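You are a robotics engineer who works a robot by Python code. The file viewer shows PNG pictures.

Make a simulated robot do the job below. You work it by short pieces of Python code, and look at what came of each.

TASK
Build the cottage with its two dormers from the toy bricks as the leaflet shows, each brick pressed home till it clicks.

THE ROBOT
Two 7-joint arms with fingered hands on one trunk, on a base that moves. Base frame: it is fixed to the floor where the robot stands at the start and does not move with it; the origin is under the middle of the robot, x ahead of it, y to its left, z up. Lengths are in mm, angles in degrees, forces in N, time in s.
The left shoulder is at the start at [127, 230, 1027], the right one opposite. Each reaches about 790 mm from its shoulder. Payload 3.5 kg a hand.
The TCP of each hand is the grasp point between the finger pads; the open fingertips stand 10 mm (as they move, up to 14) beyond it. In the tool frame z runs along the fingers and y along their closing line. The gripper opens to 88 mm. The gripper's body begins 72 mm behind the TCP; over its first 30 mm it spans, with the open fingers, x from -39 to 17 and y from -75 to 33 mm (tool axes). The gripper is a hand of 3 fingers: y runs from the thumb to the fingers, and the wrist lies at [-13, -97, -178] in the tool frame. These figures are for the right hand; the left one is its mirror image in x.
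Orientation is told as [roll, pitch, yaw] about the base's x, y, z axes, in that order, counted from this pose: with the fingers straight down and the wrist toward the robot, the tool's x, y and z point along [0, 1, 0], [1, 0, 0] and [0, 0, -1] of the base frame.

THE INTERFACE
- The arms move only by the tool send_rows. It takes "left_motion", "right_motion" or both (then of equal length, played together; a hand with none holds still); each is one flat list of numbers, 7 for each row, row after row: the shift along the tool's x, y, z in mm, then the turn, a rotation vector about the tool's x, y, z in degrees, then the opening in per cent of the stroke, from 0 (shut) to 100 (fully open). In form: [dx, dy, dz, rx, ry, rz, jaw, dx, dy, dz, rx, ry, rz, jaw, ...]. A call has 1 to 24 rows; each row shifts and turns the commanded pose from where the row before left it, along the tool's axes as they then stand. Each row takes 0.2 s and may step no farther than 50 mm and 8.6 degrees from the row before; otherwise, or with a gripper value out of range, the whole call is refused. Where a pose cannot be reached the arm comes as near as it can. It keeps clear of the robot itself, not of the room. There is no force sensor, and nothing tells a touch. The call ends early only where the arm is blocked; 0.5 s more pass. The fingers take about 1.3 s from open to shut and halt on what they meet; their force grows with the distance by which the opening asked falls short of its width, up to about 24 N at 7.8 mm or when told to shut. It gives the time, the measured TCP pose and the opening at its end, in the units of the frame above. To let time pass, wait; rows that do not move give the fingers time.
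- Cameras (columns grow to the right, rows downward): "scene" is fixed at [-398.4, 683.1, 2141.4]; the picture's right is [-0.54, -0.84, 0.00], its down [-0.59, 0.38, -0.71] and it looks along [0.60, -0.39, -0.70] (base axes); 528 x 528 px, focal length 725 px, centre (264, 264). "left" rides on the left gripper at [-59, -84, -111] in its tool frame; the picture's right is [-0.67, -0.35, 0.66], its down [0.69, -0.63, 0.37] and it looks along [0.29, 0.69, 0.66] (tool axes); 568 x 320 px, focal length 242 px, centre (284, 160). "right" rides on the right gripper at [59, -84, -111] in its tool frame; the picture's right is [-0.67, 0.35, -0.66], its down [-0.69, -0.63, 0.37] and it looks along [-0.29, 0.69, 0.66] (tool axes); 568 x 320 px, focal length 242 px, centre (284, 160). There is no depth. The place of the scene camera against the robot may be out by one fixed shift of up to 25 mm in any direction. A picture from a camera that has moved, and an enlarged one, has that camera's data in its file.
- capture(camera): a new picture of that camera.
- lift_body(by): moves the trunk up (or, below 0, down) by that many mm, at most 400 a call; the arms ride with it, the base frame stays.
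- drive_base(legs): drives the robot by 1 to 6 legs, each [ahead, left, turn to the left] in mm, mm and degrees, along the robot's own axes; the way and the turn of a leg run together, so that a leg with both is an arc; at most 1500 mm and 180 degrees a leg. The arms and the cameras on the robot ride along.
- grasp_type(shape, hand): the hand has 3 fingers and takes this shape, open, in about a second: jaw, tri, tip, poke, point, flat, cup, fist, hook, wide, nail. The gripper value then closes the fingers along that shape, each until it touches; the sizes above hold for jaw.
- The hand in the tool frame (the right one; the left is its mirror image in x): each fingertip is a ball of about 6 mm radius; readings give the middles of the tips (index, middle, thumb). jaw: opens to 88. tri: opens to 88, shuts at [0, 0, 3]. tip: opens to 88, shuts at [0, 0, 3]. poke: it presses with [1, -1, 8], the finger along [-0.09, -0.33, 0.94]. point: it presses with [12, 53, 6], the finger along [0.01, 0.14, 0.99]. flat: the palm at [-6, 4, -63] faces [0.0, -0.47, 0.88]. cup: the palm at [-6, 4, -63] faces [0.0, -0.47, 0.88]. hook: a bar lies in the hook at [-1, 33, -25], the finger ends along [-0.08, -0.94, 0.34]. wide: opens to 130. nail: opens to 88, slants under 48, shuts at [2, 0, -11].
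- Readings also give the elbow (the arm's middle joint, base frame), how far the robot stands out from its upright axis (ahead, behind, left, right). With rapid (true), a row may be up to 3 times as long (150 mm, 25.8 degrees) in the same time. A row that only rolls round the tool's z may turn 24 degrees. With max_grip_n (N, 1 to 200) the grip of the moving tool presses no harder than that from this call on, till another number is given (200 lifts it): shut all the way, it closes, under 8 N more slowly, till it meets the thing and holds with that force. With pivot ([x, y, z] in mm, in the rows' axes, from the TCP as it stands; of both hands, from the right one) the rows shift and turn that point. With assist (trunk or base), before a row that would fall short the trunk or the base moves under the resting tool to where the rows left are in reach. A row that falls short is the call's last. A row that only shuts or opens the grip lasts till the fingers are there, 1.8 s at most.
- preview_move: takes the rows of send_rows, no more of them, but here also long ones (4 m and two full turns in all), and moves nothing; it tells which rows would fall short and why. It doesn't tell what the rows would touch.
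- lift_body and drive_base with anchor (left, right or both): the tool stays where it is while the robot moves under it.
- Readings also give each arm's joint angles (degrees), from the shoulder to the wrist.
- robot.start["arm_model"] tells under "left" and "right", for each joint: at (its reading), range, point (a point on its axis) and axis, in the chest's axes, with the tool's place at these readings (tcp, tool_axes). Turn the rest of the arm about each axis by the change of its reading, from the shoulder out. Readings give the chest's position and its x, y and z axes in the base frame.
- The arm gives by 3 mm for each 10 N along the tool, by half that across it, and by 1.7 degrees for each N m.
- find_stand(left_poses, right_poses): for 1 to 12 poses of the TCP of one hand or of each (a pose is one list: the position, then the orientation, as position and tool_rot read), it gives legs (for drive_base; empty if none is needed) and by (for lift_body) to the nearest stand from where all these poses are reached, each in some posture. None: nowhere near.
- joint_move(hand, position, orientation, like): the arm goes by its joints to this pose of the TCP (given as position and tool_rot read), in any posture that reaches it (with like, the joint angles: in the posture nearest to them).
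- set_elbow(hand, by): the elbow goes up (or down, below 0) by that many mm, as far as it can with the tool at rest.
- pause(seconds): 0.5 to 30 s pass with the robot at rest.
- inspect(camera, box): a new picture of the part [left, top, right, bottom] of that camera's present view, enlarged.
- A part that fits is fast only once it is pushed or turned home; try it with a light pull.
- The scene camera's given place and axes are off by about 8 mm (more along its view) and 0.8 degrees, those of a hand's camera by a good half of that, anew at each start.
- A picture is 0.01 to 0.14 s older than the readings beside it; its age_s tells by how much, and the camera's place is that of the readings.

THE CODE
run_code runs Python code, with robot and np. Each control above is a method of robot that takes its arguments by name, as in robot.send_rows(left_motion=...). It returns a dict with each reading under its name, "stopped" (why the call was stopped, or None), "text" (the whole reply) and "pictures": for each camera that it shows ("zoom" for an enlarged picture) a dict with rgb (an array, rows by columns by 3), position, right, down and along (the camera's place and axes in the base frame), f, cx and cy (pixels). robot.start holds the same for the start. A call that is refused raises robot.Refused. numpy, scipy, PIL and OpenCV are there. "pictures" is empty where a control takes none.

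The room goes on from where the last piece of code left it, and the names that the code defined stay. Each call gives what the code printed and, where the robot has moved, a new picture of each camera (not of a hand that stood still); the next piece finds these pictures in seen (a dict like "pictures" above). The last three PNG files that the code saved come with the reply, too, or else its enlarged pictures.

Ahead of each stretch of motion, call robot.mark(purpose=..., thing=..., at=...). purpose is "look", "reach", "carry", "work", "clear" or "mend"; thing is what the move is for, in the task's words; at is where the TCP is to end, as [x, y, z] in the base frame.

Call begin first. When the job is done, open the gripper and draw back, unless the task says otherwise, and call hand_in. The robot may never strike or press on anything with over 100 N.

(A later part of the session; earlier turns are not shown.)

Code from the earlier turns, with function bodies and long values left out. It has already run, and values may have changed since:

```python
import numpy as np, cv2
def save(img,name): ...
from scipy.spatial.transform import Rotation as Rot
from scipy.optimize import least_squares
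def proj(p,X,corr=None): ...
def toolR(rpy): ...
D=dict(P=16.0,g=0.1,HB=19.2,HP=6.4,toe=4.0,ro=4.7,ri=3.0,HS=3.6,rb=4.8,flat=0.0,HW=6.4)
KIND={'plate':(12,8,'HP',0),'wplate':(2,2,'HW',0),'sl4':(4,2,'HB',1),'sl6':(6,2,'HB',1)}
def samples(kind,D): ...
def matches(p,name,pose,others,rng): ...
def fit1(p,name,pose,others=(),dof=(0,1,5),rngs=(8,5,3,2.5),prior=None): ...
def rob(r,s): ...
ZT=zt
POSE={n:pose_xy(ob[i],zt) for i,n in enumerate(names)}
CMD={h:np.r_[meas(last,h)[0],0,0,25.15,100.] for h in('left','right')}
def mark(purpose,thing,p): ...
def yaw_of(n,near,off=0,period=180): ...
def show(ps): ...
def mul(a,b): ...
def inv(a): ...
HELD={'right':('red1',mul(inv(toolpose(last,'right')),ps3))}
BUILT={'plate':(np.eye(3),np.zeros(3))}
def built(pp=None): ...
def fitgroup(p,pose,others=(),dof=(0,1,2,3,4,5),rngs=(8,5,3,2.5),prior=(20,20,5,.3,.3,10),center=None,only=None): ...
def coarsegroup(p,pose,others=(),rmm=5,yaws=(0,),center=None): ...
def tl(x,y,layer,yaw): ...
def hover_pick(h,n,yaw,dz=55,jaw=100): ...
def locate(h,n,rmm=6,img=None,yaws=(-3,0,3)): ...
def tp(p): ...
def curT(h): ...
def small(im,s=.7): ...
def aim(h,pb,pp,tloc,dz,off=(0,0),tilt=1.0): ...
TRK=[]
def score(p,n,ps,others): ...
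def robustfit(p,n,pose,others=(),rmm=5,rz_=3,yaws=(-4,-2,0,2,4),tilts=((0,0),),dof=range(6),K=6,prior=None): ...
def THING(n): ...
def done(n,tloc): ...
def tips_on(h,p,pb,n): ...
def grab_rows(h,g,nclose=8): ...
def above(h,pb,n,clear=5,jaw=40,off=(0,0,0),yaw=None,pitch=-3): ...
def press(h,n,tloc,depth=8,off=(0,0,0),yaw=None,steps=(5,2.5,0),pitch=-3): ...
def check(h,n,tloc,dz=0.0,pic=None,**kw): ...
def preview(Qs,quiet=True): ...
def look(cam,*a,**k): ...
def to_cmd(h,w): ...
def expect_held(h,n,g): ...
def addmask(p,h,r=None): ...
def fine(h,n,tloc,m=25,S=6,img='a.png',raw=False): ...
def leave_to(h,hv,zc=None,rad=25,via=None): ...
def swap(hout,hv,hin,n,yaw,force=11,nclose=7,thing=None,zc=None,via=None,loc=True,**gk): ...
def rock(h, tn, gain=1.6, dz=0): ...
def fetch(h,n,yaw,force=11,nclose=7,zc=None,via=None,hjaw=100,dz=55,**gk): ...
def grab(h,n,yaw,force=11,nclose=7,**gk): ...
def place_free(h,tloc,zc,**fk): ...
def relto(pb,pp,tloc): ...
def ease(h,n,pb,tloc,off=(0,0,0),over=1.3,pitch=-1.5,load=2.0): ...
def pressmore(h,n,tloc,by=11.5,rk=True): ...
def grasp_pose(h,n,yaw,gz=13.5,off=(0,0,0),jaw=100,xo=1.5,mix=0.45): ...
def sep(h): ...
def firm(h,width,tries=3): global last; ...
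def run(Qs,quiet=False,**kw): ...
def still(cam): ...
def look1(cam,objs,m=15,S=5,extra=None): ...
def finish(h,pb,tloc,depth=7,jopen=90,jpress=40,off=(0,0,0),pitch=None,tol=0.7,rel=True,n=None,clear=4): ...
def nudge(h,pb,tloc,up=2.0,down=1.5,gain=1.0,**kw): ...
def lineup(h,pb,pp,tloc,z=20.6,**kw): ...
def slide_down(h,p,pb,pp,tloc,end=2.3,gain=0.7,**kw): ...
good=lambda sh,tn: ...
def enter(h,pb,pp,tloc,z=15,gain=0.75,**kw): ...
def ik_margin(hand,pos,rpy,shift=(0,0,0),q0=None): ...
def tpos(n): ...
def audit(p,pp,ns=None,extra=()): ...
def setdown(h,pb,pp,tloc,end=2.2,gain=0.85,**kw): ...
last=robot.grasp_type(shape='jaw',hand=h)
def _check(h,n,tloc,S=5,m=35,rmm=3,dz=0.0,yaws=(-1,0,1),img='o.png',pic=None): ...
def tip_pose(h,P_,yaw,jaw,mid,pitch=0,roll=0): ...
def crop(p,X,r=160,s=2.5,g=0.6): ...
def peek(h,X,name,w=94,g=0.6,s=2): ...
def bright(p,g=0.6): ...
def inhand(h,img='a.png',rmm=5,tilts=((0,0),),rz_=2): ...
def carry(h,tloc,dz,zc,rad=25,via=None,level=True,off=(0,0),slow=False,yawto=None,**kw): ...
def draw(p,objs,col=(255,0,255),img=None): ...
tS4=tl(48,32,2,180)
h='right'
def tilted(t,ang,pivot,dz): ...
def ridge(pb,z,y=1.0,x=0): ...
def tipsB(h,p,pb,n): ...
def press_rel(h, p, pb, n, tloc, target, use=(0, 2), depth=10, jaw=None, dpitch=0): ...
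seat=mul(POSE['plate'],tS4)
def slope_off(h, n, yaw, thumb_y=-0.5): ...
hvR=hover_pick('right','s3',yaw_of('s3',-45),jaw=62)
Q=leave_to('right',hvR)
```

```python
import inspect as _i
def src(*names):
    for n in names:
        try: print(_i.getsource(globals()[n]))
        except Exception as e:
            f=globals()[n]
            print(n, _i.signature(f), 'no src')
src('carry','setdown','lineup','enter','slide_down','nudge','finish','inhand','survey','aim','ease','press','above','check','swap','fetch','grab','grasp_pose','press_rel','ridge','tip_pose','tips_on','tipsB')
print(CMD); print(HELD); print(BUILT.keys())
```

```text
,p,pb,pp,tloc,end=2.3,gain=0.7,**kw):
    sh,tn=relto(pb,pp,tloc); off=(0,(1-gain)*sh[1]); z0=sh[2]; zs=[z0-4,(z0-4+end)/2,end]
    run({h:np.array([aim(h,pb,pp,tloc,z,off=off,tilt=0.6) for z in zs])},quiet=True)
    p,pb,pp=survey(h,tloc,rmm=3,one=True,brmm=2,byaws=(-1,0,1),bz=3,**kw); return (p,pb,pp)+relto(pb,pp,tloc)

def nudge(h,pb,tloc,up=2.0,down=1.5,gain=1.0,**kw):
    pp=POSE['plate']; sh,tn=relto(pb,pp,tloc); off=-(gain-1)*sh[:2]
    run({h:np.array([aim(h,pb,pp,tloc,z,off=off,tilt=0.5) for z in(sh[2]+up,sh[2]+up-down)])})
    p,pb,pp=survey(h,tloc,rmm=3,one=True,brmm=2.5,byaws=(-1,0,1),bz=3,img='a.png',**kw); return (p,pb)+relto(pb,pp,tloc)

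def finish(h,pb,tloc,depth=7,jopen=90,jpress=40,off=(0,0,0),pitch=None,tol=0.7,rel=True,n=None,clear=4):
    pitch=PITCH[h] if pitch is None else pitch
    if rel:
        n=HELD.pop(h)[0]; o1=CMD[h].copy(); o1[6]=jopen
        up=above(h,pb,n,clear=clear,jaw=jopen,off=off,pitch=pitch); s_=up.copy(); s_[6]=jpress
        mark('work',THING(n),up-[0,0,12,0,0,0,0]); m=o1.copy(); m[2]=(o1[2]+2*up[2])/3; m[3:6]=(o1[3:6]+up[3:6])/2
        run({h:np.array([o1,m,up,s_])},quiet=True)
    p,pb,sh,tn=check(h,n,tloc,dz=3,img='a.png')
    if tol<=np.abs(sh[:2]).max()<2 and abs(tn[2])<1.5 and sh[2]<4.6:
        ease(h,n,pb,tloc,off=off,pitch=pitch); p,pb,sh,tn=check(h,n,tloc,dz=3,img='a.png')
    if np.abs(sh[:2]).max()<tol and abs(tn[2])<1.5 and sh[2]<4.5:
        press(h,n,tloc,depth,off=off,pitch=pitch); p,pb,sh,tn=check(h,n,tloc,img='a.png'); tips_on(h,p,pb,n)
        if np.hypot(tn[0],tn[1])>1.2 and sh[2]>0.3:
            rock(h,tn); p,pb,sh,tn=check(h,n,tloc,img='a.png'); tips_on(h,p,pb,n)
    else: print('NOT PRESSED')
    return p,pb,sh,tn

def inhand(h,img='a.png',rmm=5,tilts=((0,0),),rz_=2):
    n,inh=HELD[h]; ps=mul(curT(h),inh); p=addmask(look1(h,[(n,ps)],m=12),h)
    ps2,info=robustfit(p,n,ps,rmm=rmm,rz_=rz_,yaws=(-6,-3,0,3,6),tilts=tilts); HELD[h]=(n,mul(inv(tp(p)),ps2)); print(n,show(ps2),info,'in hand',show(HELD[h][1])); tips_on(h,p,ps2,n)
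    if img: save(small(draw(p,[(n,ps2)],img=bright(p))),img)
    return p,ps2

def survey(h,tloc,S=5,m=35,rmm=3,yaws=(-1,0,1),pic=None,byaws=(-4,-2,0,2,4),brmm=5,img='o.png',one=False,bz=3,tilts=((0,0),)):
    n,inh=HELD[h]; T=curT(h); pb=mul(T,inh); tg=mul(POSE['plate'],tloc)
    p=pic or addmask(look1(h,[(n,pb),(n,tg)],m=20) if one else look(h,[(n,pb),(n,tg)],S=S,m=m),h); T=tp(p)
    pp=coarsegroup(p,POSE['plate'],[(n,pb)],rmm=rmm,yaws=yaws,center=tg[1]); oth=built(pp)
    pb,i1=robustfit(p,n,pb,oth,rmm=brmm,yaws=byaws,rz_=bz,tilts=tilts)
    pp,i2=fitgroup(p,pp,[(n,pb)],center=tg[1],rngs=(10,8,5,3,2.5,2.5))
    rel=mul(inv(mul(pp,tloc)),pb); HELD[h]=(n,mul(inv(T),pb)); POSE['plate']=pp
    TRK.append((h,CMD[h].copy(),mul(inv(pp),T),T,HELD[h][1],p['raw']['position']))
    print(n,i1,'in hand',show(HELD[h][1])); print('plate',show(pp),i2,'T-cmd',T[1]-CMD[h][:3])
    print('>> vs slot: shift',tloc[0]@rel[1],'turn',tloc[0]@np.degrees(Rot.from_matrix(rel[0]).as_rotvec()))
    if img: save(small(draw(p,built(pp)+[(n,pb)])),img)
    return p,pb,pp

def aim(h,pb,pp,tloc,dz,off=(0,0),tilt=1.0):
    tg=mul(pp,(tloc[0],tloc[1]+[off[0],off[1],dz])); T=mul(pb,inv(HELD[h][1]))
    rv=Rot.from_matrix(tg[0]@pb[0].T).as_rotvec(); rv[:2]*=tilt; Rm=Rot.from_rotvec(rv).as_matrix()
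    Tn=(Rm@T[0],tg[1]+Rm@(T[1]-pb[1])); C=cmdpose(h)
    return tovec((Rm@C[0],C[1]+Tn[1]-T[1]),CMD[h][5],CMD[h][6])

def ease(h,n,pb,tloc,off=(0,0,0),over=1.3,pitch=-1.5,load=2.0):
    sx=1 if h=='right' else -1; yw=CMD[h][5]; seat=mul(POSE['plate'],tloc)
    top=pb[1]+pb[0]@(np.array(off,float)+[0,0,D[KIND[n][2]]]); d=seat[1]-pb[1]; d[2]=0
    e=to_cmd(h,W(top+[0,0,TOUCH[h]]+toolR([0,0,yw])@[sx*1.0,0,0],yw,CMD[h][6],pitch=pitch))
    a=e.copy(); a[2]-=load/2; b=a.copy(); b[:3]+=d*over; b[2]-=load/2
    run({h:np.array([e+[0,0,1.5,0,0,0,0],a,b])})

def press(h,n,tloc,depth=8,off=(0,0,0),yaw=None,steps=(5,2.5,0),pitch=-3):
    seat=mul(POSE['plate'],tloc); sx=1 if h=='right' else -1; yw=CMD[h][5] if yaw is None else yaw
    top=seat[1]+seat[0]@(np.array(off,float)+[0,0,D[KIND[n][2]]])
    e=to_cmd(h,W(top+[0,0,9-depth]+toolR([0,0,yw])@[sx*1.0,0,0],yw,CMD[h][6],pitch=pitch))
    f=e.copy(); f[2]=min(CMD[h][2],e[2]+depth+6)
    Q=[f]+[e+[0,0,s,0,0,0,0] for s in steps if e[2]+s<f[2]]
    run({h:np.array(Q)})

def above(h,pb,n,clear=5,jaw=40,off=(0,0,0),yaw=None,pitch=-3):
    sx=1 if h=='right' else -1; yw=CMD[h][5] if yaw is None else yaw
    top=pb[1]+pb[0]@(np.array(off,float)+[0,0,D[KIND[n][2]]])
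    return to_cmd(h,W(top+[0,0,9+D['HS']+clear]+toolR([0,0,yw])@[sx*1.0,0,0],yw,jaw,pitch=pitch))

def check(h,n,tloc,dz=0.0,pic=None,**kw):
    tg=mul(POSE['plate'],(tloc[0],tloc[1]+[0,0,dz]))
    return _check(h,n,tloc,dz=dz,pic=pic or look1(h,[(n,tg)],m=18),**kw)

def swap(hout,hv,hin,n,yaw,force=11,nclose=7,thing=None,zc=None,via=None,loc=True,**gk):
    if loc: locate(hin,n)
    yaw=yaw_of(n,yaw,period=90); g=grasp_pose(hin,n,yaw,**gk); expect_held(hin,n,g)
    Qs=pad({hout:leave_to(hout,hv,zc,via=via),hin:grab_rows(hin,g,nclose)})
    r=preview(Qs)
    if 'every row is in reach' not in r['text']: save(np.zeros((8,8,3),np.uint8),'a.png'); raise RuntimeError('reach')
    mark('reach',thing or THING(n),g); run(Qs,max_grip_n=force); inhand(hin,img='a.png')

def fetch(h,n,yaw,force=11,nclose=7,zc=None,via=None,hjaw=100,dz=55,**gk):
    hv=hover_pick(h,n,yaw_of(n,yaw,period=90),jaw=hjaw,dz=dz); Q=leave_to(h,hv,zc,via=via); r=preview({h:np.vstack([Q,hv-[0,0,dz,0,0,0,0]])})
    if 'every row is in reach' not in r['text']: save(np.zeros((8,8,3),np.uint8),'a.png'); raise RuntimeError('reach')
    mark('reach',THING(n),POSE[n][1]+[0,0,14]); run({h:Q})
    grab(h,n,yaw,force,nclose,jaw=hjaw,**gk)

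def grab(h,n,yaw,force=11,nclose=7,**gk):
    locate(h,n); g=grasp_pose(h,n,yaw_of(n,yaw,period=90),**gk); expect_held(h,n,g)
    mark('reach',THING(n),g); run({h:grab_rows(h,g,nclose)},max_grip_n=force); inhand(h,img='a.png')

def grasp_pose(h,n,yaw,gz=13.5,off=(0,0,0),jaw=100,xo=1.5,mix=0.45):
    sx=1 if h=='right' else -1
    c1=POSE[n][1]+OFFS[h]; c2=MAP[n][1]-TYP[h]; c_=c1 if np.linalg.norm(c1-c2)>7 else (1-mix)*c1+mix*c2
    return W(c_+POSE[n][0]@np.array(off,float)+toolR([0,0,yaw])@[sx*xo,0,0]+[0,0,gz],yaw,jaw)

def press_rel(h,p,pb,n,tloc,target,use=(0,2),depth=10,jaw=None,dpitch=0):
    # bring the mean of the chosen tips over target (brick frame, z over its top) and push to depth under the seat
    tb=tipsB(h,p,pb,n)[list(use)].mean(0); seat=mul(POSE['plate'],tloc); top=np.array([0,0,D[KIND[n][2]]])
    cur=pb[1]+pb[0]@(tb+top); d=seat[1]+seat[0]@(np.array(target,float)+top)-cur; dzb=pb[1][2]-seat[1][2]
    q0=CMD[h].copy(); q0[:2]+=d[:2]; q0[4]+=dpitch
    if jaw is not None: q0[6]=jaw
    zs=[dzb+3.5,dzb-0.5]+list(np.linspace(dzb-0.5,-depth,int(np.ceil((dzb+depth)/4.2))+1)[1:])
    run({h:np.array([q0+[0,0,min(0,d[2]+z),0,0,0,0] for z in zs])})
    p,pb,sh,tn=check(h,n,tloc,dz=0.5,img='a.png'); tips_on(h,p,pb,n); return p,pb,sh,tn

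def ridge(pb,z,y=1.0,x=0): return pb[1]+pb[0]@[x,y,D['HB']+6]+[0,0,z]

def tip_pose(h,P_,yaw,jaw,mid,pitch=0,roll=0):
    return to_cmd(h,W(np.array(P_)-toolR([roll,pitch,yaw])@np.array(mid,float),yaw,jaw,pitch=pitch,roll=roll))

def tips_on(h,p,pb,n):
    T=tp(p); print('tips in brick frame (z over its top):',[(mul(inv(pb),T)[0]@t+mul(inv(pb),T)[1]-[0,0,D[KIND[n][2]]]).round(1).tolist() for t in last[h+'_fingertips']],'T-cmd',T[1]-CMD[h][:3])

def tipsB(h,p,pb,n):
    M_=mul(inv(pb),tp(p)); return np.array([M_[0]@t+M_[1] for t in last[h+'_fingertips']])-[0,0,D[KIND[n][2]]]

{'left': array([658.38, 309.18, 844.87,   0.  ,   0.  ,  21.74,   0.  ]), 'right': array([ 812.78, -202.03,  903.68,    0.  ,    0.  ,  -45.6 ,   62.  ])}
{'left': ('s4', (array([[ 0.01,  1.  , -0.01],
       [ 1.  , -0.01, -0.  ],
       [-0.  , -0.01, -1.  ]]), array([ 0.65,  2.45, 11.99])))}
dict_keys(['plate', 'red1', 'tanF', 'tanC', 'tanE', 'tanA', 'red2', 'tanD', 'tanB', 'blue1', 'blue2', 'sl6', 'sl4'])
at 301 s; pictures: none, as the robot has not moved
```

```python
r=robot.capture(camera='left'); pl=r['pictures']['left']
import cv2
from PIL import Image
Image.fromarray(cv2.resize(pl['rgb'],None,fx=2,fy=2,interpolation=cv2.INTER_CUBIC)).save('b.png')
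n,inh=HELD['left']; ps=mul(curT('left'),inh); p=look1('left',[(n,ps)],m=12)
save(small(draw(p,[(n,ps)],img=bright(p))),'a.png')
r=robot.capture(camera='scene'); Image.fromarray(cv2.resize(r['pictures']['scene']['rgb'],None,fx=2,fy=2,interpolation=cv2.INTER_CUBIC)).save('c.png')
print(last['left_fingertips'], last['left_opening'] if 'left_opening' in last else list(last.keys()))
```

```text
[[-4.7, 18.3, 3.4], [8.8, 19.5, 3.4], [-0.7, -20.0, 1.4]] ['stopped', 'text', 'clock', 'left_position', 'left_tool_rot', 'left_gripper_width', 'left_shape', 'left_fingertips', 'left_joint angles', 'left_elbow', 'right_position', 'right_tool_rot', 'right_gripper_width', 'right_shape', 'right_fingertips', 'right_joint angles', 'right_elbow', "left joints allow a turn about the tool's z of", "right joints allow a turn about the tool's z of", 'trunk travel left (down, up)', 'robot x, y, heading', 'stands out', 'chest position', 'chest axes', 'pictures']
at 301 s; pictures: b.png, a.png, c.png
```

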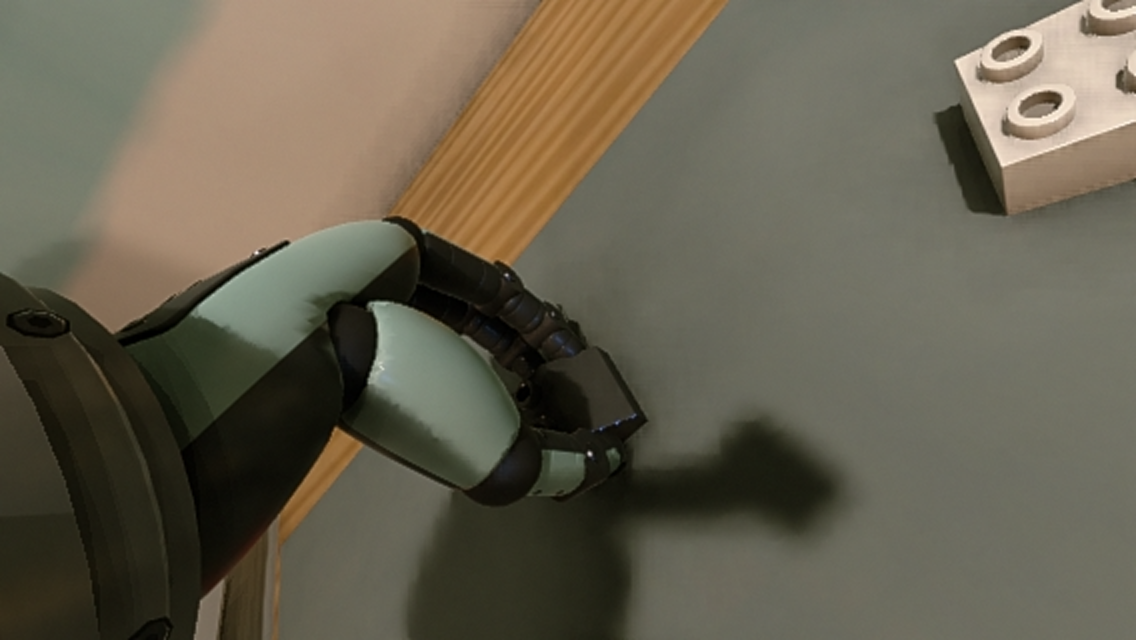

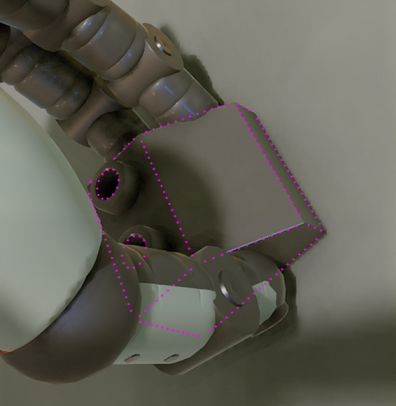

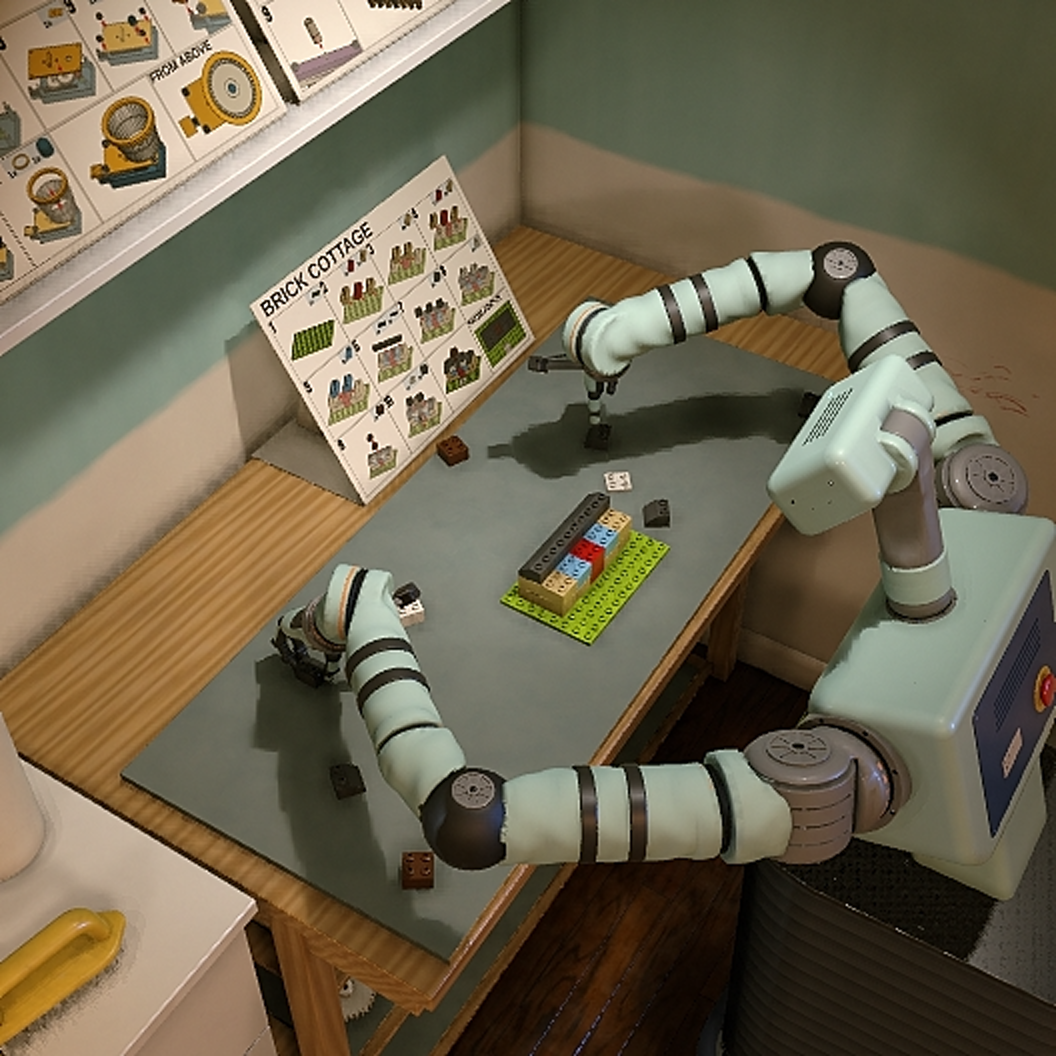

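```python
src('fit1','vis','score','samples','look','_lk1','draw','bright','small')
p=addmask(look1('left',[(n,ps)],m=12),'left')
print(p['rgb'].shape,p['f'])
im=draw(p,[(n,ps)],img=bright(p)); im2=im.copy(); im2[p['mask']>0]=(im2[p['mask']>0]*0.6).astype(np.uint8)
save(cv2.resize(np.hstack([bright(p),im2]),None,fx=2,fy=2,interpolation=cv2.INTER_CUBIC),'a.png')
```

```text
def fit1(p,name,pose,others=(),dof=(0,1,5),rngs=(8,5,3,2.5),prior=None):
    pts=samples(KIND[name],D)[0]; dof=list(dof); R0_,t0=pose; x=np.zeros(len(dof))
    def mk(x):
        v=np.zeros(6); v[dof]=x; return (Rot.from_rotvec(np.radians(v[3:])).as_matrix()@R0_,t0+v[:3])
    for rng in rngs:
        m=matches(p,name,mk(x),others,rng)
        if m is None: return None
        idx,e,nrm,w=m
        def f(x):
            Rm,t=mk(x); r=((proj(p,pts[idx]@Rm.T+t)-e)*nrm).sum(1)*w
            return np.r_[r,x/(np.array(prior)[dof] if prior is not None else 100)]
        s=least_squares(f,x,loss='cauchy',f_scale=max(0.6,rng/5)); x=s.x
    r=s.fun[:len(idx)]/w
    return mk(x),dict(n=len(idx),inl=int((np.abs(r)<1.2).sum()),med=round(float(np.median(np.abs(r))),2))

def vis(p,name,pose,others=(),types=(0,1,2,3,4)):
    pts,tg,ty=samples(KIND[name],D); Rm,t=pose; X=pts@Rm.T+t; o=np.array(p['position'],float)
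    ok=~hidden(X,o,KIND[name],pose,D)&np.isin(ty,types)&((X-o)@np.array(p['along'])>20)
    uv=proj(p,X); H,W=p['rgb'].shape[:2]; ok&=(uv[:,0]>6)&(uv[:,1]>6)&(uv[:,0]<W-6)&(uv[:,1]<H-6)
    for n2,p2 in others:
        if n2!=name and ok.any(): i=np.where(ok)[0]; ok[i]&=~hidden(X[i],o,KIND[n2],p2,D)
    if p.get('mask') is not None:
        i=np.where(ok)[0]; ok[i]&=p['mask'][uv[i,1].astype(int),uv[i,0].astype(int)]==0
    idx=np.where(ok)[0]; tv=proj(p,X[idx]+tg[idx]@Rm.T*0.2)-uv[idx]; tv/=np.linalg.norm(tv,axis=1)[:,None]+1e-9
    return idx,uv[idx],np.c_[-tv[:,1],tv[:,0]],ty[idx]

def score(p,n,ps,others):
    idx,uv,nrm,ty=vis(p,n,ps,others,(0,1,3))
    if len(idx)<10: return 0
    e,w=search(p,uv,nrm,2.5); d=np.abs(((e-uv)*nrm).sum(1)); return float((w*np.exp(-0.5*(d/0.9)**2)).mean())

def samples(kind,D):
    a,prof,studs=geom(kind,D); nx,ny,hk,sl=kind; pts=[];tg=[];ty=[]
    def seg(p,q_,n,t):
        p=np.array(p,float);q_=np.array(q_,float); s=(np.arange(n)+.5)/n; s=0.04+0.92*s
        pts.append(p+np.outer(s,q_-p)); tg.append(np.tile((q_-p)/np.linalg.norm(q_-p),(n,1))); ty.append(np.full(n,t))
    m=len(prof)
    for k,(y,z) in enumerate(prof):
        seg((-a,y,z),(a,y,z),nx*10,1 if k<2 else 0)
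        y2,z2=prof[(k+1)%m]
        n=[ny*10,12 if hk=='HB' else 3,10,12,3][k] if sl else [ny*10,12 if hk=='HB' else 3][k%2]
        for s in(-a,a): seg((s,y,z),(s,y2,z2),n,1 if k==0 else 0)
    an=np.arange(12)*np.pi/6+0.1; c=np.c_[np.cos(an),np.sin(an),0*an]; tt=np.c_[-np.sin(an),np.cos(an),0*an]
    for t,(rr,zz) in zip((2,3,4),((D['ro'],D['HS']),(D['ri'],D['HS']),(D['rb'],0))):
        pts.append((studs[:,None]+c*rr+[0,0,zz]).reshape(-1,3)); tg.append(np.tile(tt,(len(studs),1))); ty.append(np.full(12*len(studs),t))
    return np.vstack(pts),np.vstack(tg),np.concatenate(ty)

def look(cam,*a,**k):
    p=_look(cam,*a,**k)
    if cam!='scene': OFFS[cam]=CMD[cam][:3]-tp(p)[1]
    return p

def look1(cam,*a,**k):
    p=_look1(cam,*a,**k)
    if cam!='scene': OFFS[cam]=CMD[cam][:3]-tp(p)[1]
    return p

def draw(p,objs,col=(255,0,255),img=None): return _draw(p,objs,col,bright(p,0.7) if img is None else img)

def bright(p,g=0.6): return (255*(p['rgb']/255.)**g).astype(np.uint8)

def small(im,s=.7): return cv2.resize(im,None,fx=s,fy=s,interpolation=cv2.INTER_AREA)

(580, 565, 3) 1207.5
at 301 s; pictures: none, as the robot has not moved
```

```python
save(np.hstack([bright(p),im2]),'a.png')
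```

```text
at 301 s; pictures: a.png
```

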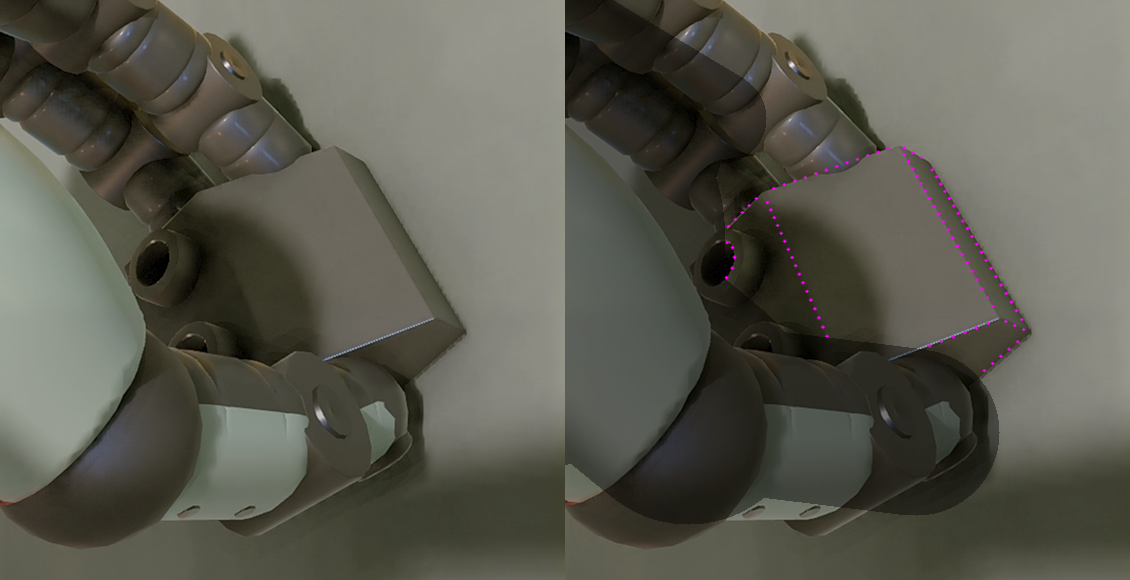

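```python
_poly=np.array([(-300,-100),(0,112),(64,160),(114,246),(146,318),(172,342),(240,354),(272,360),(300,346),(332,357),(378,360),(410,382),(424,440),(385,486),(240,546),(0,560),(-300,560)],float)
POLY32=(_poly-[p['cx'],p['cy']])/5+[284,160]
_addmask0=addmask
def addmask(p,h,r=None):
    r=r or last
    ty=r[h+'_fingertips'][2][1]
    if h in HELD and -22.5<ty<-17.5 and r[h+'_shape']=='jaw':
        S=p['f']/241.5; P_=POLY32.copy()
        if h=='right': P_[:,0]=568-P_[:,0]
        P_=(P_-[284,160])*S+[p['cx'],p['cy']]; m=np.zeros(p['rgb'].shape[:2],np.uint8); cv2.fillPoly(m,[P_.astype(np.int32)],255)
        if h=='right': m=cv2.dilate(m,np.ones((13,13),np.uint8))
        T=tp(p)
        for t in r[h+'_fingertips'][:2]:
            t=np.array(proj(p,T[0]@t+T[1])); e=np.array([(360 if h=='right' else 208)-284,135-160])*S+[p['cx'],p['cy']]
            cv2.line(m,tuple(int(x) for x in t+(e-t)*0.42),tuple(int(x) for x in e),255,int(16*S))
        p['mask']=m; return p
    return _addmask0(p,h,r)
p=addmask(p,'left')
a_=16-D['g']; HB=D['HB']
P3=np.array([[a_,-a_,6.5],[-a_,-a_,6.5],[-a_,-a_,0],[a_,-a_,0],[a_,0,HB],[8,8,HB+D['HS']]]); U=np.array([(336,146),(434,318),(466,333),(365,163),(201,193),(154,262)],float)
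def f(x):
    Rm=Rot.from_rotvec(np.radians(x[3:])).as_matrix()@ps[0]; return np.r_[(proj(p,P3@Rm.T+ps[1]+x[:3])-U).ravel(),x[3:]/3]
s=least_squares(f,np.zeros(6)); print(s.x,s.fun)
ps1=(Rot.from_rotvec(np.radians(s.x[3:])).as_matrix()@ps[0],ps[1]+s.x[:3]); print(show(mul(inv(tp(p)),ps1)))
s2=fit1(p,n,ps1,(),dof=range(6),rngs=(4,3,2.5,2.5)); print(s2[1],show(mul(inv(tp(p)),s2[0])),score(p,n,s2[0],()),score(p,n,ps,()))
s3=robustfit(p,n,ps1,rmm=3); print(s3[1],show(mul(inv(tp(p)),s3[0])))
im=draw(p,[(n,s2[0])],img=bright(p)); im[p['mask']>0]=(im[p['mask']>0]*0.6).astype(np.uint8); save(im,'a.png'); tips_on('left',p,s2[0],n)
```

```text
[-0.72 -0.72  0.57 -0.89  1.74  0.37] [ 0.6   0.44  0.68  0.23 -0.93 -0.5   0.32 -0.04 -1.06 -0.66  0.39  0.55 -0.3   0.58  0.12]
[   0.25    1.51   11.43 -179.45   -1.92   89.24]
{'n': 119, 'inl': 80, 'med': 0.52} [   0.56    2.23   11.85 -179.36   -0.31   89.58] 0.5393511635470293 0.5376549077734037
{'n': 120, 'inl': 84, 'med': 0.49, 'sc': [0.59, 0.59, 0.59, 0.59]} [  -0.1     1.     10.63 -179.09   -0.9    88.89]
tips in brick frame (z over its top): [[16.0, -5.3, -10.1], [17.3, 8.2, -10.2], [-22.3, -1.0, -8.4]] T-cmd [-2.97  2.79 -1.7 ]
at 301 s; pictures: a.png
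```

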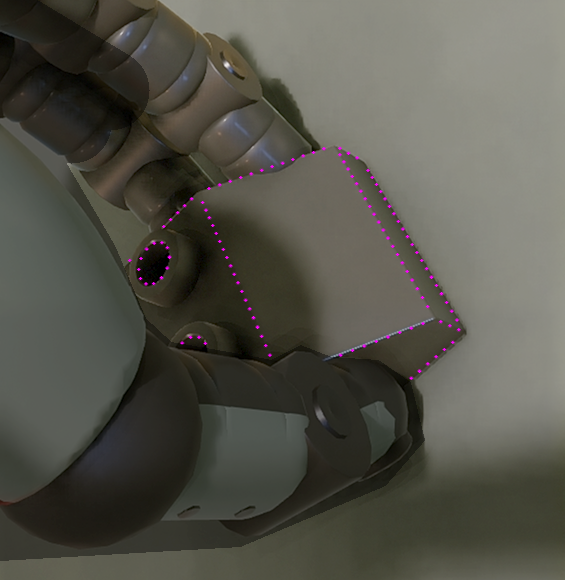

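```python
for t in TRK: print(t[0],np.round(t[1][:3]),show(t[4]))
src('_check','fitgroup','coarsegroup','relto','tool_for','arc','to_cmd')
```

```text
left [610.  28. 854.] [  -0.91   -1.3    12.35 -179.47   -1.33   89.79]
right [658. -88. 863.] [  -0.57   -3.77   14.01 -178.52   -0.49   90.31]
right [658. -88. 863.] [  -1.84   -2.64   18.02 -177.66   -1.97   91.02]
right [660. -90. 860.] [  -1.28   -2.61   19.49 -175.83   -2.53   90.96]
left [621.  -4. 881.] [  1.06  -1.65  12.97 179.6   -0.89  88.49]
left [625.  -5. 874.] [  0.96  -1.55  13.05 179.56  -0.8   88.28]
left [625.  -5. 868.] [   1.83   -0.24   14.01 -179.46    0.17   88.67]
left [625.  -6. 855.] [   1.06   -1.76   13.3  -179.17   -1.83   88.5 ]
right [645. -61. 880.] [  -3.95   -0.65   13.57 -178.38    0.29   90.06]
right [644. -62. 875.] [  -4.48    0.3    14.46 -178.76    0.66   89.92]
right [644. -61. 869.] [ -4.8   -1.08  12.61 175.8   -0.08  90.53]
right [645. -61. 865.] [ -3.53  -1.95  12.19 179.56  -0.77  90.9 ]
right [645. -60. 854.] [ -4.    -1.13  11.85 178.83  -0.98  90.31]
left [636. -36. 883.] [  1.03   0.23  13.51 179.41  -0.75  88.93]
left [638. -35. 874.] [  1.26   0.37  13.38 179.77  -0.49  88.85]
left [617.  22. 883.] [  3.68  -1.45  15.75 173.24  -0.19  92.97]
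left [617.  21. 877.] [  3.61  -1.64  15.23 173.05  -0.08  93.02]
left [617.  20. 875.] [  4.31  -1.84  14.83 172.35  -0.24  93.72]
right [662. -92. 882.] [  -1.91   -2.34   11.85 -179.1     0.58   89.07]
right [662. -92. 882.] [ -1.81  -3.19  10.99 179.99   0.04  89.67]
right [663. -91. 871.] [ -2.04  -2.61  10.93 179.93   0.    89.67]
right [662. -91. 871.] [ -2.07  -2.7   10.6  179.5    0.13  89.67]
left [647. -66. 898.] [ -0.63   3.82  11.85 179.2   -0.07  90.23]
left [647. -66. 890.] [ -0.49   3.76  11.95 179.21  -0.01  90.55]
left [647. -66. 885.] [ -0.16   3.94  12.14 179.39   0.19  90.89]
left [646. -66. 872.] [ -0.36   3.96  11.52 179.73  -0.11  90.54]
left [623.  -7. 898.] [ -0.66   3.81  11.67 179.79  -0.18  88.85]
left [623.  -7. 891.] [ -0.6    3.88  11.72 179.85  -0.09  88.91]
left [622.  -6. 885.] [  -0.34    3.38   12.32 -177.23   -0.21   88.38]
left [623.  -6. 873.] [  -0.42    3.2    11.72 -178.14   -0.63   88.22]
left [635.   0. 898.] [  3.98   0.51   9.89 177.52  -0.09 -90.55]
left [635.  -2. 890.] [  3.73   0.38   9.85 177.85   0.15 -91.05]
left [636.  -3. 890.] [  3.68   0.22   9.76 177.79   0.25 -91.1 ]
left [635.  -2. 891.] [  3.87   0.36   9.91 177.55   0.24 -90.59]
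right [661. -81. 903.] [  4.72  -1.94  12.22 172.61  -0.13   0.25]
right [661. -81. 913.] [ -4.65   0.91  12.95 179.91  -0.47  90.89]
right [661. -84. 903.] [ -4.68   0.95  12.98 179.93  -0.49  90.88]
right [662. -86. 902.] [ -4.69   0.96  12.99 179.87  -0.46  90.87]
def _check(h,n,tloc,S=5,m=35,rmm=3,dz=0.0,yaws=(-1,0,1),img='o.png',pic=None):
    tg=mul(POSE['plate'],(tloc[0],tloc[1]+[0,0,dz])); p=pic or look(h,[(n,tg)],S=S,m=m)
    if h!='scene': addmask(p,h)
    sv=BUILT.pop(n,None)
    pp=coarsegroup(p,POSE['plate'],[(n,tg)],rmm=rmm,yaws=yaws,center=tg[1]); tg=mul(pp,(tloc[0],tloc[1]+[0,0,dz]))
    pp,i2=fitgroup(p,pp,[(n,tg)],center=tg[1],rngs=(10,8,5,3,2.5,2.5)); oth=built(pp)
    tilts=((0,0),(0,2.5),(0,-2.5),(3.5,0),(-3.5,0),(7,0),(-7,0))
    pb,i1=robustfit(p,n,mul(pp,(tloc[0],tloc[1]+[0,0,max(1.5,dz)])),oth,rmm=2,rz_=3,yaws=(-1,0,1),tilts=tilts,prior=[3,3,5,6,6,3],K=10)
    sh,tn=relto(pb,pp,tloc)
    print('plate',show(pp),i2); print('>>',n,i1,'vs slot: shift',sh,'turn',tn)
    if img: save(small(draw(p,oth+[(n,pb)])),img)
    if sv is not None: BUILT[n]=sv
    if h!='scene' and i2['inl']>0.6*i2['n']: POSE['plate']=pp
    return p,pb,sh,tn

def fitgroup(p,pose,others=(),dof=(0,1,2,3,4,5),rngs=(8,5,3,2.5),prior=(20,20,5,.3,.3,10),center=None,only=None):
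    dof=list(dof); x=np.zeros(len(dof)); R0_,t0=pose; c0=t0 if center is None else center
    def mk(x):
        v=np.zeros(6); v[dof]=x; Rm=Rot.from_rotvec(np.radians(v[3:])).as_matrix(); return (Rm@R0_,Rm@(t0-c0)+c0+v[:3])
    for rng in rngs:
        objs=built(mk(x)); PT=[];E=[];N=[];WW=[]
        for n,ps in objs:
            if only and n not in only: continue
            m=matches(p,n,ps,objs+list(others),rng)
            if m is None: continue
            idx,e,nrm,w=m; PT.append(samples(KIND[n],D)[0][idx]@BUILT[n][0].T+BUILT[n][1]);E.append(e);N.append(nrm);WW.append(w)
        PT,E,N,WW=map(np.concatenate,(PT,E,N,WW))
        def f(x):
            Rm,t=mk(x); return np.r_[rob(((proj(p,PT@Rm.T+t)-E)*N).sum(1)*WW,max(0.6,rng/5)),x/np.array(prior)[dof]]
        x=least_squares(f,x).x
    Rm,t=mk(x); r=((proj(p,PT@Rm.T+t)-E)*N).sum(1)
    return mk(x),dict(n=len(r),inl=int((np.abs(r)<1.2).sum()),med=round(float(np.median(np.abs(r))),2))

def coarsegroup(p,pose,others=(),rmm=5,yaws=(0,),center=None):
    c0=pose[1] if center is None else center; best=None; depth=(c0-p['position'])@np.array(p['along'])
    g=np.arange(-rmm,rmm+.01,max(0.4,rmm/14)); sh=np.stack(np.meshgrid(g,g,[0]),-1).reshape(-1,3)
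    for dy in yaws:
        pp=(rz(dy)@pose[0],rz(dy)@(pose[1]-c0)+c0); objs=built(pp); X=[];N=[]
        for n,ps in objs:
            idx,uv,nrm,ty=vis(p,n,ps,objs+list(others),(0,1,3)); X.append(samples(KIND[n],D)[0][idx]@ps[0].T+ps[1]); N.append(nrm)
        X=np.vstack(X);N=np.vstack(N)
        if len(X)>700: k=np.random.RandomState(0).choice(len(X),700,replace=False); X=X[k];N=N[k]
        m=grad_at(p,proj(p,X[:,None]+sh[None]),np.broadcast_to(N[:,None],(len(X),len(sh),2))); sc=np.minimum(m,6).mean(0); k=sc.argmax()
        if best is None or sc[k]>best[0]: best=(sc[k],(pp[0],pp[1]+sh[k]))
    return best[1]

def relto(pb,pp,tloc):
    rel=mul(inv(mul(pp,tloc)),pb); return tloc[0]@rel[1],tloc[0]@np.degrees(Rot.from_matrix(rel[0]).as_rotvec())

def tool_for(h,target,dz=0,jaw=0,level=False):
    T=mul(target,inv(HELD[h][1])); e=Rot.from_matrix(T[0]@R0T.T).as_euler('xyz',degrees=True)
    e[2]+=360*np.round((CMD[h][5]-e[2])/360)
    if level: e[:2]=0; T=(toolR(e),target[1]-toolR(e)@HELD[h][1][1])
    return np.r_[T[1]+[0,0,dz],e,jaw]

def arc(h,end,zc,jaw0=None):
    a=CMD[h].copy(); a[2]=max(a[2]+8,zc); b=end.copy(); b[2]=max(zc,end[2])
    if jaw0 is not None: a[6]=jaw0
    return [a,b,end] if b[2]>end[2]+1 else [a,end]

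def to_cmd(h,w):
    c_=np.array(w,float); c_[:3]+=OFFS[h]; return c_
at 301 s; pictures: none, as the robot has not moved
```

```python
def tipmid(h):
    t=np.array(last[h+'_fingertips']); return ((t[0,1]+t[1,1])/2+t[2,1])/2
YL={}
def lockfit(p,h,n,pose,others=(),y=None,rngs=(4,3,2.5,2.5),rot=1.0):
    # refit of a held brick, its place along the closing line tied to the fingertips
    T=tp(p); y=YL[h]+tipmid(h) if y is None else y; o=np.array(p['position'],float); cen=np.array([0,0,D[KIND[n][2]]*.6])
    c=pose[1]+pose[0]@cen; ray=(c-o)/np.linalg.norm(c-o); ey=T[0][:,1]
    k=(y-(pose[1]-T[1])@ey)/(ray@ey); R0_,t0=pose[0],pose[1]+k*ray
    pts=samples(KIND[n],D)[0]; x=np.zeros(6)
    def mk(x): Rm=Rot.from_rotvec(np.radians(x[3:])).as_matrix()@R0_; return (Rm,t0+R0_@cen-Rm@cen+x[:3])
    for rng in rngs:
        idx,e,nrm,w=matches(p,n,mk(x),others,rng)
        def f(x):
            Rm,t=mk(x); return np.r_[rob(((proj(p,pts[idx]@Rm.T+t)-e)*nrm).sum(1)*w,max(0.6,rng/5)),((t-T[1])@ey-y)*15,x[3:]*rot]
        x=least_squares(f,x).x
    Rm,t=mk(x); r=((proj(p,pts[idx]@Rm.T+t)-e)*nrm).sum(1)
    return mk(x),dict(n=len(idx),inl=int((np.abs(r)<1.2).sum()),med=round(float(np.median(np.abs(r))),2),sc=round(score(p,n,mk(x),others),2))
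for y in(-0.5,0,0.5,1,1.5):
    q,i=lockfit(p,'left','s4',s3[0],y=y); print(y,show(mul(inv(tp(p)),q)),i,show(q))
print(tipmid('left'))
```

```text
-0.5 [  -0.81   -0.48    9.12 -178.44   -1.7    88.1 ] {'n': 114, 'inl': 73, 'med': 0.81, 'sc': 0.49} [655.24 311.03 834.05   1.57   1.86  23.49]
0 [  -0.54    0.02    9.62 -178.65   -1.48   88.42] {'n': 112, 'inl': 86, 'med': 0.62, 'sc': 0.55} [655.6  311.45 833.55   1.36   1.63  23.17]
0.5 [  -0.32    0.51   10.12 -178.88   -1.16   88.63] {'n': 113, 'inl': 86, 'med': 0.48, 'sc': 0.59} [655.98 311.84 833.05   1.12   1.32  22.96]
1 [  -0.11    1.     10.61 -179.09   -0.86   88.86] {'n': 119, 'inl': 87, 'med': 0.54, 'sc': 0.59} [656.35 312.22 832.56   0.92   1.02  22.73]
1.5 [   0.15    1.5    11.15 -179.29   -0.75   89.22] {'n': 121, 'inl': 84, 'med': 0.75, 'sc': 0.56} [656.72 312.64 832.02   0.71   0.91  22.37]
-0.5500000000000007
at 301 s; pictures: none, as the robot has not moved
```

```python
q,i=lockfit(p,'left','s4',s3[0],y=0.8); HELD['left']=('s4',mul(inv(tp(p)),q)); YL['left']=0.8-tipmid('left')
def survey(h,tloc,S=5,m=35,rmm=3,yaws=(-1,0,1),pic=None,byaws=(-4,-2,0,2,4),brmm=5,img='o.png',one=False,bz=3,tilts=((0,0),),sm=.7):
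    n,inh=HELD[h]; T=curT(h); pb=mul(T,inh); tg=mul(POSE['plate'],tloc)
    p=pic or addmask(look1(h,[(n,pb),(n,tg)],m=24) if one else look(h,[(n,pb),(n,tg)],S=S,m=m),h); T=tp(p); pb=mul(T,inh)
    pp=coarsegroup(p,POSE['plate'],[(n,pb)],rmm=rmm,yaws=yaws,center=tg[1]); oth=built(pp)
    pb0=pb; pb,i1=robustfit(p,n,pb,oth,rmm=min(brmm,3),yaws=byaws,rz_=bz,tilts=tilts)
    if h in YL:
        c=[lockfit(p,h,n,pb,oth),lockfit(p,h,n,pb0,oth)]; print('free',show(mul(inv(T),pb)),i1['sc'][0],[a[1]['sc'] for a in c]); pb,i1=max(c,key=lambda a:a[1]['sc'])
    pp,i2=fitgroup(p,pp,[(n,pb)],center=tg[1],rngs=(10,8,5,3,2.5,2.5))
    rel=mul(inv(mul(pp,tloc)),pb); HELD[h]=(n,mul(inv(T),pb)); POSE['plate']=pp
    TRK.append((h,CMD[h].copy(),mul(inv(pp),T),T,HELD[h][1],p['raw']['position']))
    print(n,i1,'in hand',show(HELD[h][1])); print('plate',show(pp),i2,'T-cmd',T[1]-CMD[h][:3])
    print('>> vs slot: shift',tloc[0]@rel[1],'turn',tloc[0]@np.degrees(Rot.from_matrix(rel[0]).as_rotvec()))
    if img: save(small(draw(p,built(pp)+[(n,pb)]),sm),img)
    return p,pb,pp
t=tl(-64,0,2,0)
p,pb,pp=carry('left',t,12,ZT+100,off=(0,-5),yawto=-66,img='a.png',sm=1)
```

```text
15 rows: every row is in reach
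left t=304.8 pos[587.7  15.4 899.6] rot[  0.    0.1 -67.1] d[-0.24  2.33 -0.04] [0.  0.1 0.3] w=26.9 tips[[-5.8, 19.8, 3.3], [8.8, 19.5, 3.4], [-0.7, -20.0, 1.4]] elbow(uv)[423. 104.] 1005.8
free [   0.12    1.43   11.04 -179.26   -1.39   89.28] 0.79 [0.78, 0.78]
s4 {'n': 131, 'inl': 117, 'med': 0.47, 'sc': 0.78} in hand [   0.01    1.19   10.8  -179.29   -1.58   89.21]
plate [613.42 -43.89 831.92  -0.04   0.   -66.35] {'n': 1295, 'inl': 1103, 'med': 0.54} T-cmd [-0.9   2.39 -2.23]
>> vs slot: shift [ 0.21 -0.39  9.85] turn [ 0.76  1.71 -0.06]
at 305 s; pictures: scene, left, a.png
```

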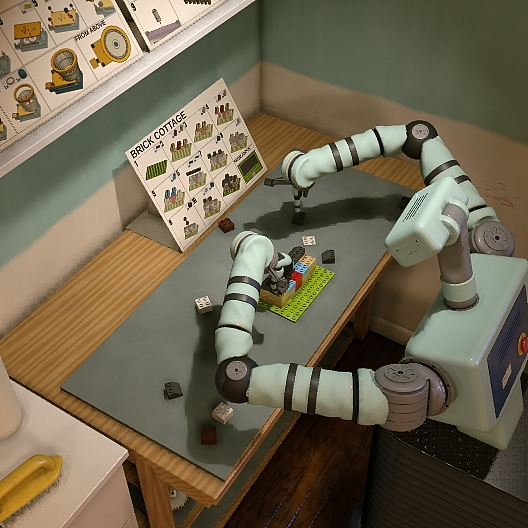

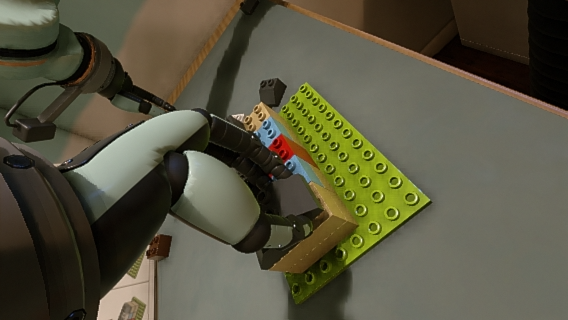

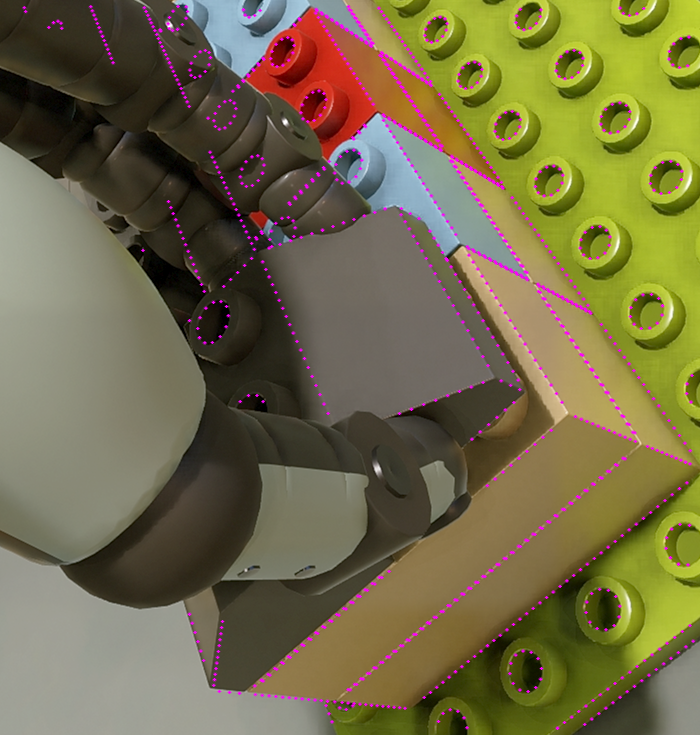

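```python
mark('carry',THING('s4'),CMD['left']-[0,0,7,0,0,0,0])
run({'left':np.array([aim('left',pb,pp,t,z,off=(0,-0.3),tilt=0.5) for z in(6.5,4.8,2.6)])},quiet=True)
p,pb,pp=survey('left',t,rmm=3,one=True,brmm=2,byaws=(-1,0,1),bz=2,img='a.png',sm=1); sh,tn=relto(pb,pp,t)
```

```text
free [  -0.05    0.8    10.26 -179.22   -1.7    88.93] 0.8 [0.79, 0.79]
s4 {'n': 129, 'inl': 113, 'med': 0.39, 'sc': 0.79} in hand [   0.08    1.16   10.64 -179.37   -1.46   89.05]
plate [611.83 -43.18 832.8   -0.02   0.06 -66.33] {'n': 1200, 'inl': 1017, 'med': 0.52} T-cmd [-2.27  3.13 -0.43]
>> vs slot: shift [-0.02 -0.02  3.61] turn [0.07 0.64 0.06]
at 306 s; pictures: scene, left, a.png
```

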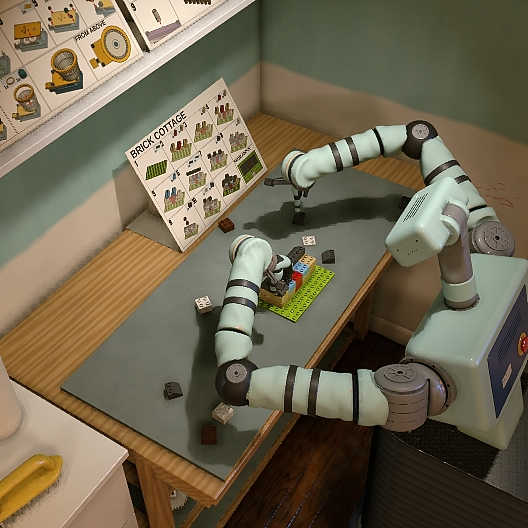

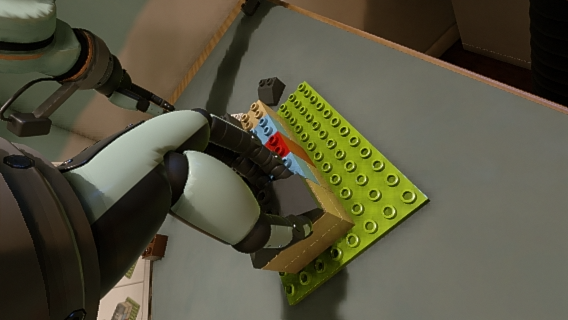

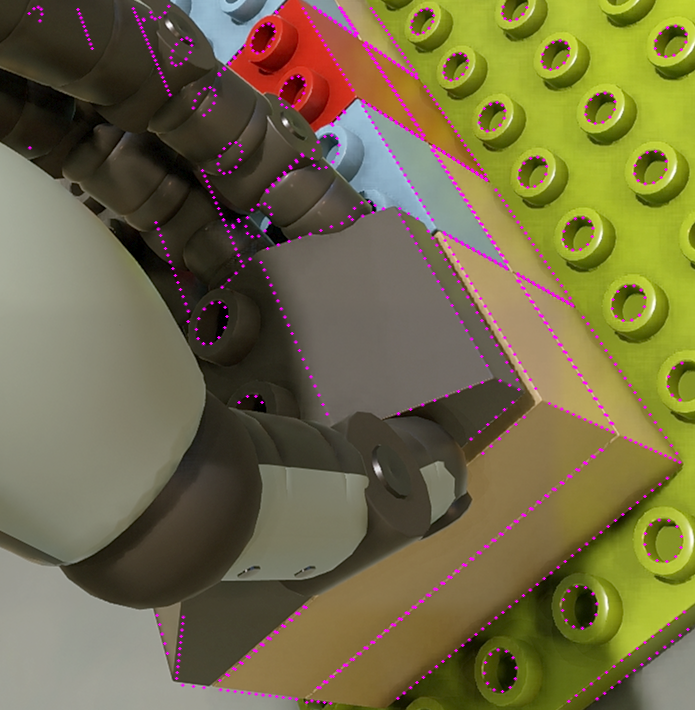

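```python
def thumb(h,jaw): return np.array([0.7 if h=='right' else -0.7,-(7+0.43*jaw),1.3])
print('pitch + raises fingers?',(toolR([0,5,0])@[0,48,0])[2])
def to_thumb(h,pb,jopen=60,jp=36,dyaw=0,pitch=-3,y=1.5,z=5.5,P_=None):
    n=HELD.pop(h)[0]; YL.pop(h,None); o1=CMD[h].copy(); o1[6]=jopen
    P_=ridge(pb,z,y=y) if P_ is None else P_
    e=tip_pose(h,P_,CMD[h][5]+dyaw,jp,thumb(h,jp),pitch=pitch)
    u=o1.copy(); u[2]=e[2]+3.5; u[3:5]=e[3:5]*0.5; m=(u+e)/2; m[2]=u[2]+1; m[6]=jopen
    a=o1.copy(); a[2]=(o1[2]+1.4*u[2])/2.4
    mark('work',THING(n),e-[0,0,14,0,0,0,0]); run({h:np.array([o1,a,u,m,e,e])},quiet=True)
    return n
to_thumb('left',pb,dyaw=-8,pitch=-3)
p,pb,sh,tn=check('left','s4',t,dz=3,img='a.png'); tips_on('left',p,pb,'s4')
```

```text
pitch + raises fingers? -4.183475651887592
plate [613.42 -42.84 832.39  -0.06   0.44 -66.25] {'n': 1257, 'inl': 1018, 'med': 0.49}
>> s4 {'n': 157, 'inl': 147, 'med': 0.44, 'sc': [0.8, 0.8, 0.8, 0.8]} vs slot: shift [0.15 0.09 2.62] turn [-0.05  0.38 -0.1 ]
tips in brick frame (z over its top): [[41.8, -11.0, 11.8], [45.8, 2.8, 12.9], [0.4, 1.4, 11.4]] T-cmd [-1.39  2.95 -0.98]
at 309 s; pictures: scene, left, a.png
```

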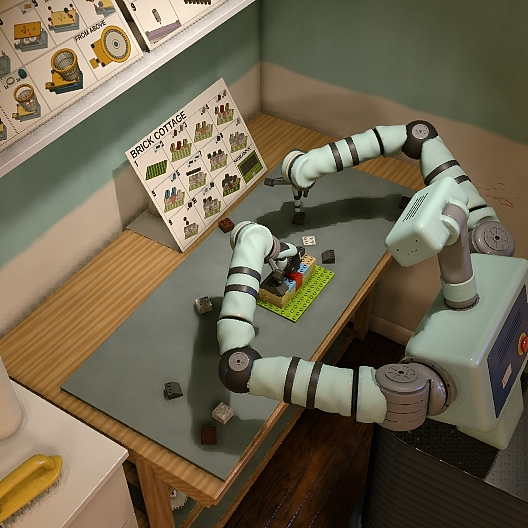

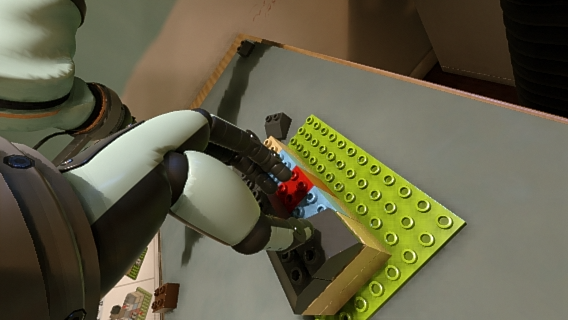

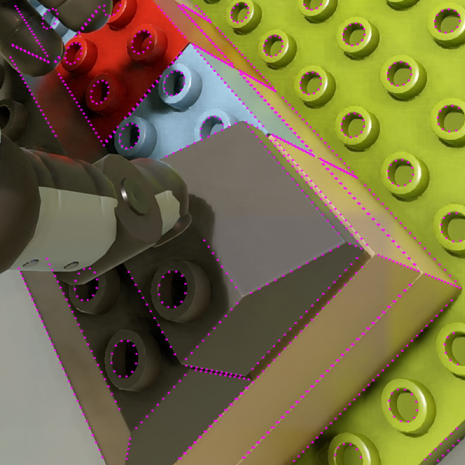

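```python
mark('work',THING('s4'),CMD['left']-[0,0,15,0,0,0,0])
p,pb,sh,tn=press_rel('left',p,pb,'s4',t,(0,1.5,6),use=(2,),depth=7)
```

```text
left t=310.5 pos[593.9  -5.7 906.5] rot[  0.1  -2.6 -75.4] d[-1.98  2.51  7.06] [ 0.1   0.4  -0.06] w=32.0 tips[[-5.5, 20.9, 4.3], [8.8, 22.8, 3.3], [0.3, -21.9, 1.9]] elbow(uv)[433.  83.] 999.1
plate [613.4  -42.18 832.9   -0.11   0.58 -66.39] {'n': 1124, 'inl': 927, 'med': 0.53}
>> s4 {'n': 100, 'inl': 94, 'med': 0.22, 'sc': [0.83, 0.83, 0.83, 0.83]} vs slot: shift [ 0.33  0.19 -0.9 ] turn [ 0.21 -0.09 -0.11]
tips in brick frame (z over its top): [[40.1, -11.6, 6.3], [44.1, 2.3, 7.4], [-1.3, 0.9, 6.4]] T-cmd [-2.07  4.26  6.04]
at 310 s; pictures: scene, left, a.png
```

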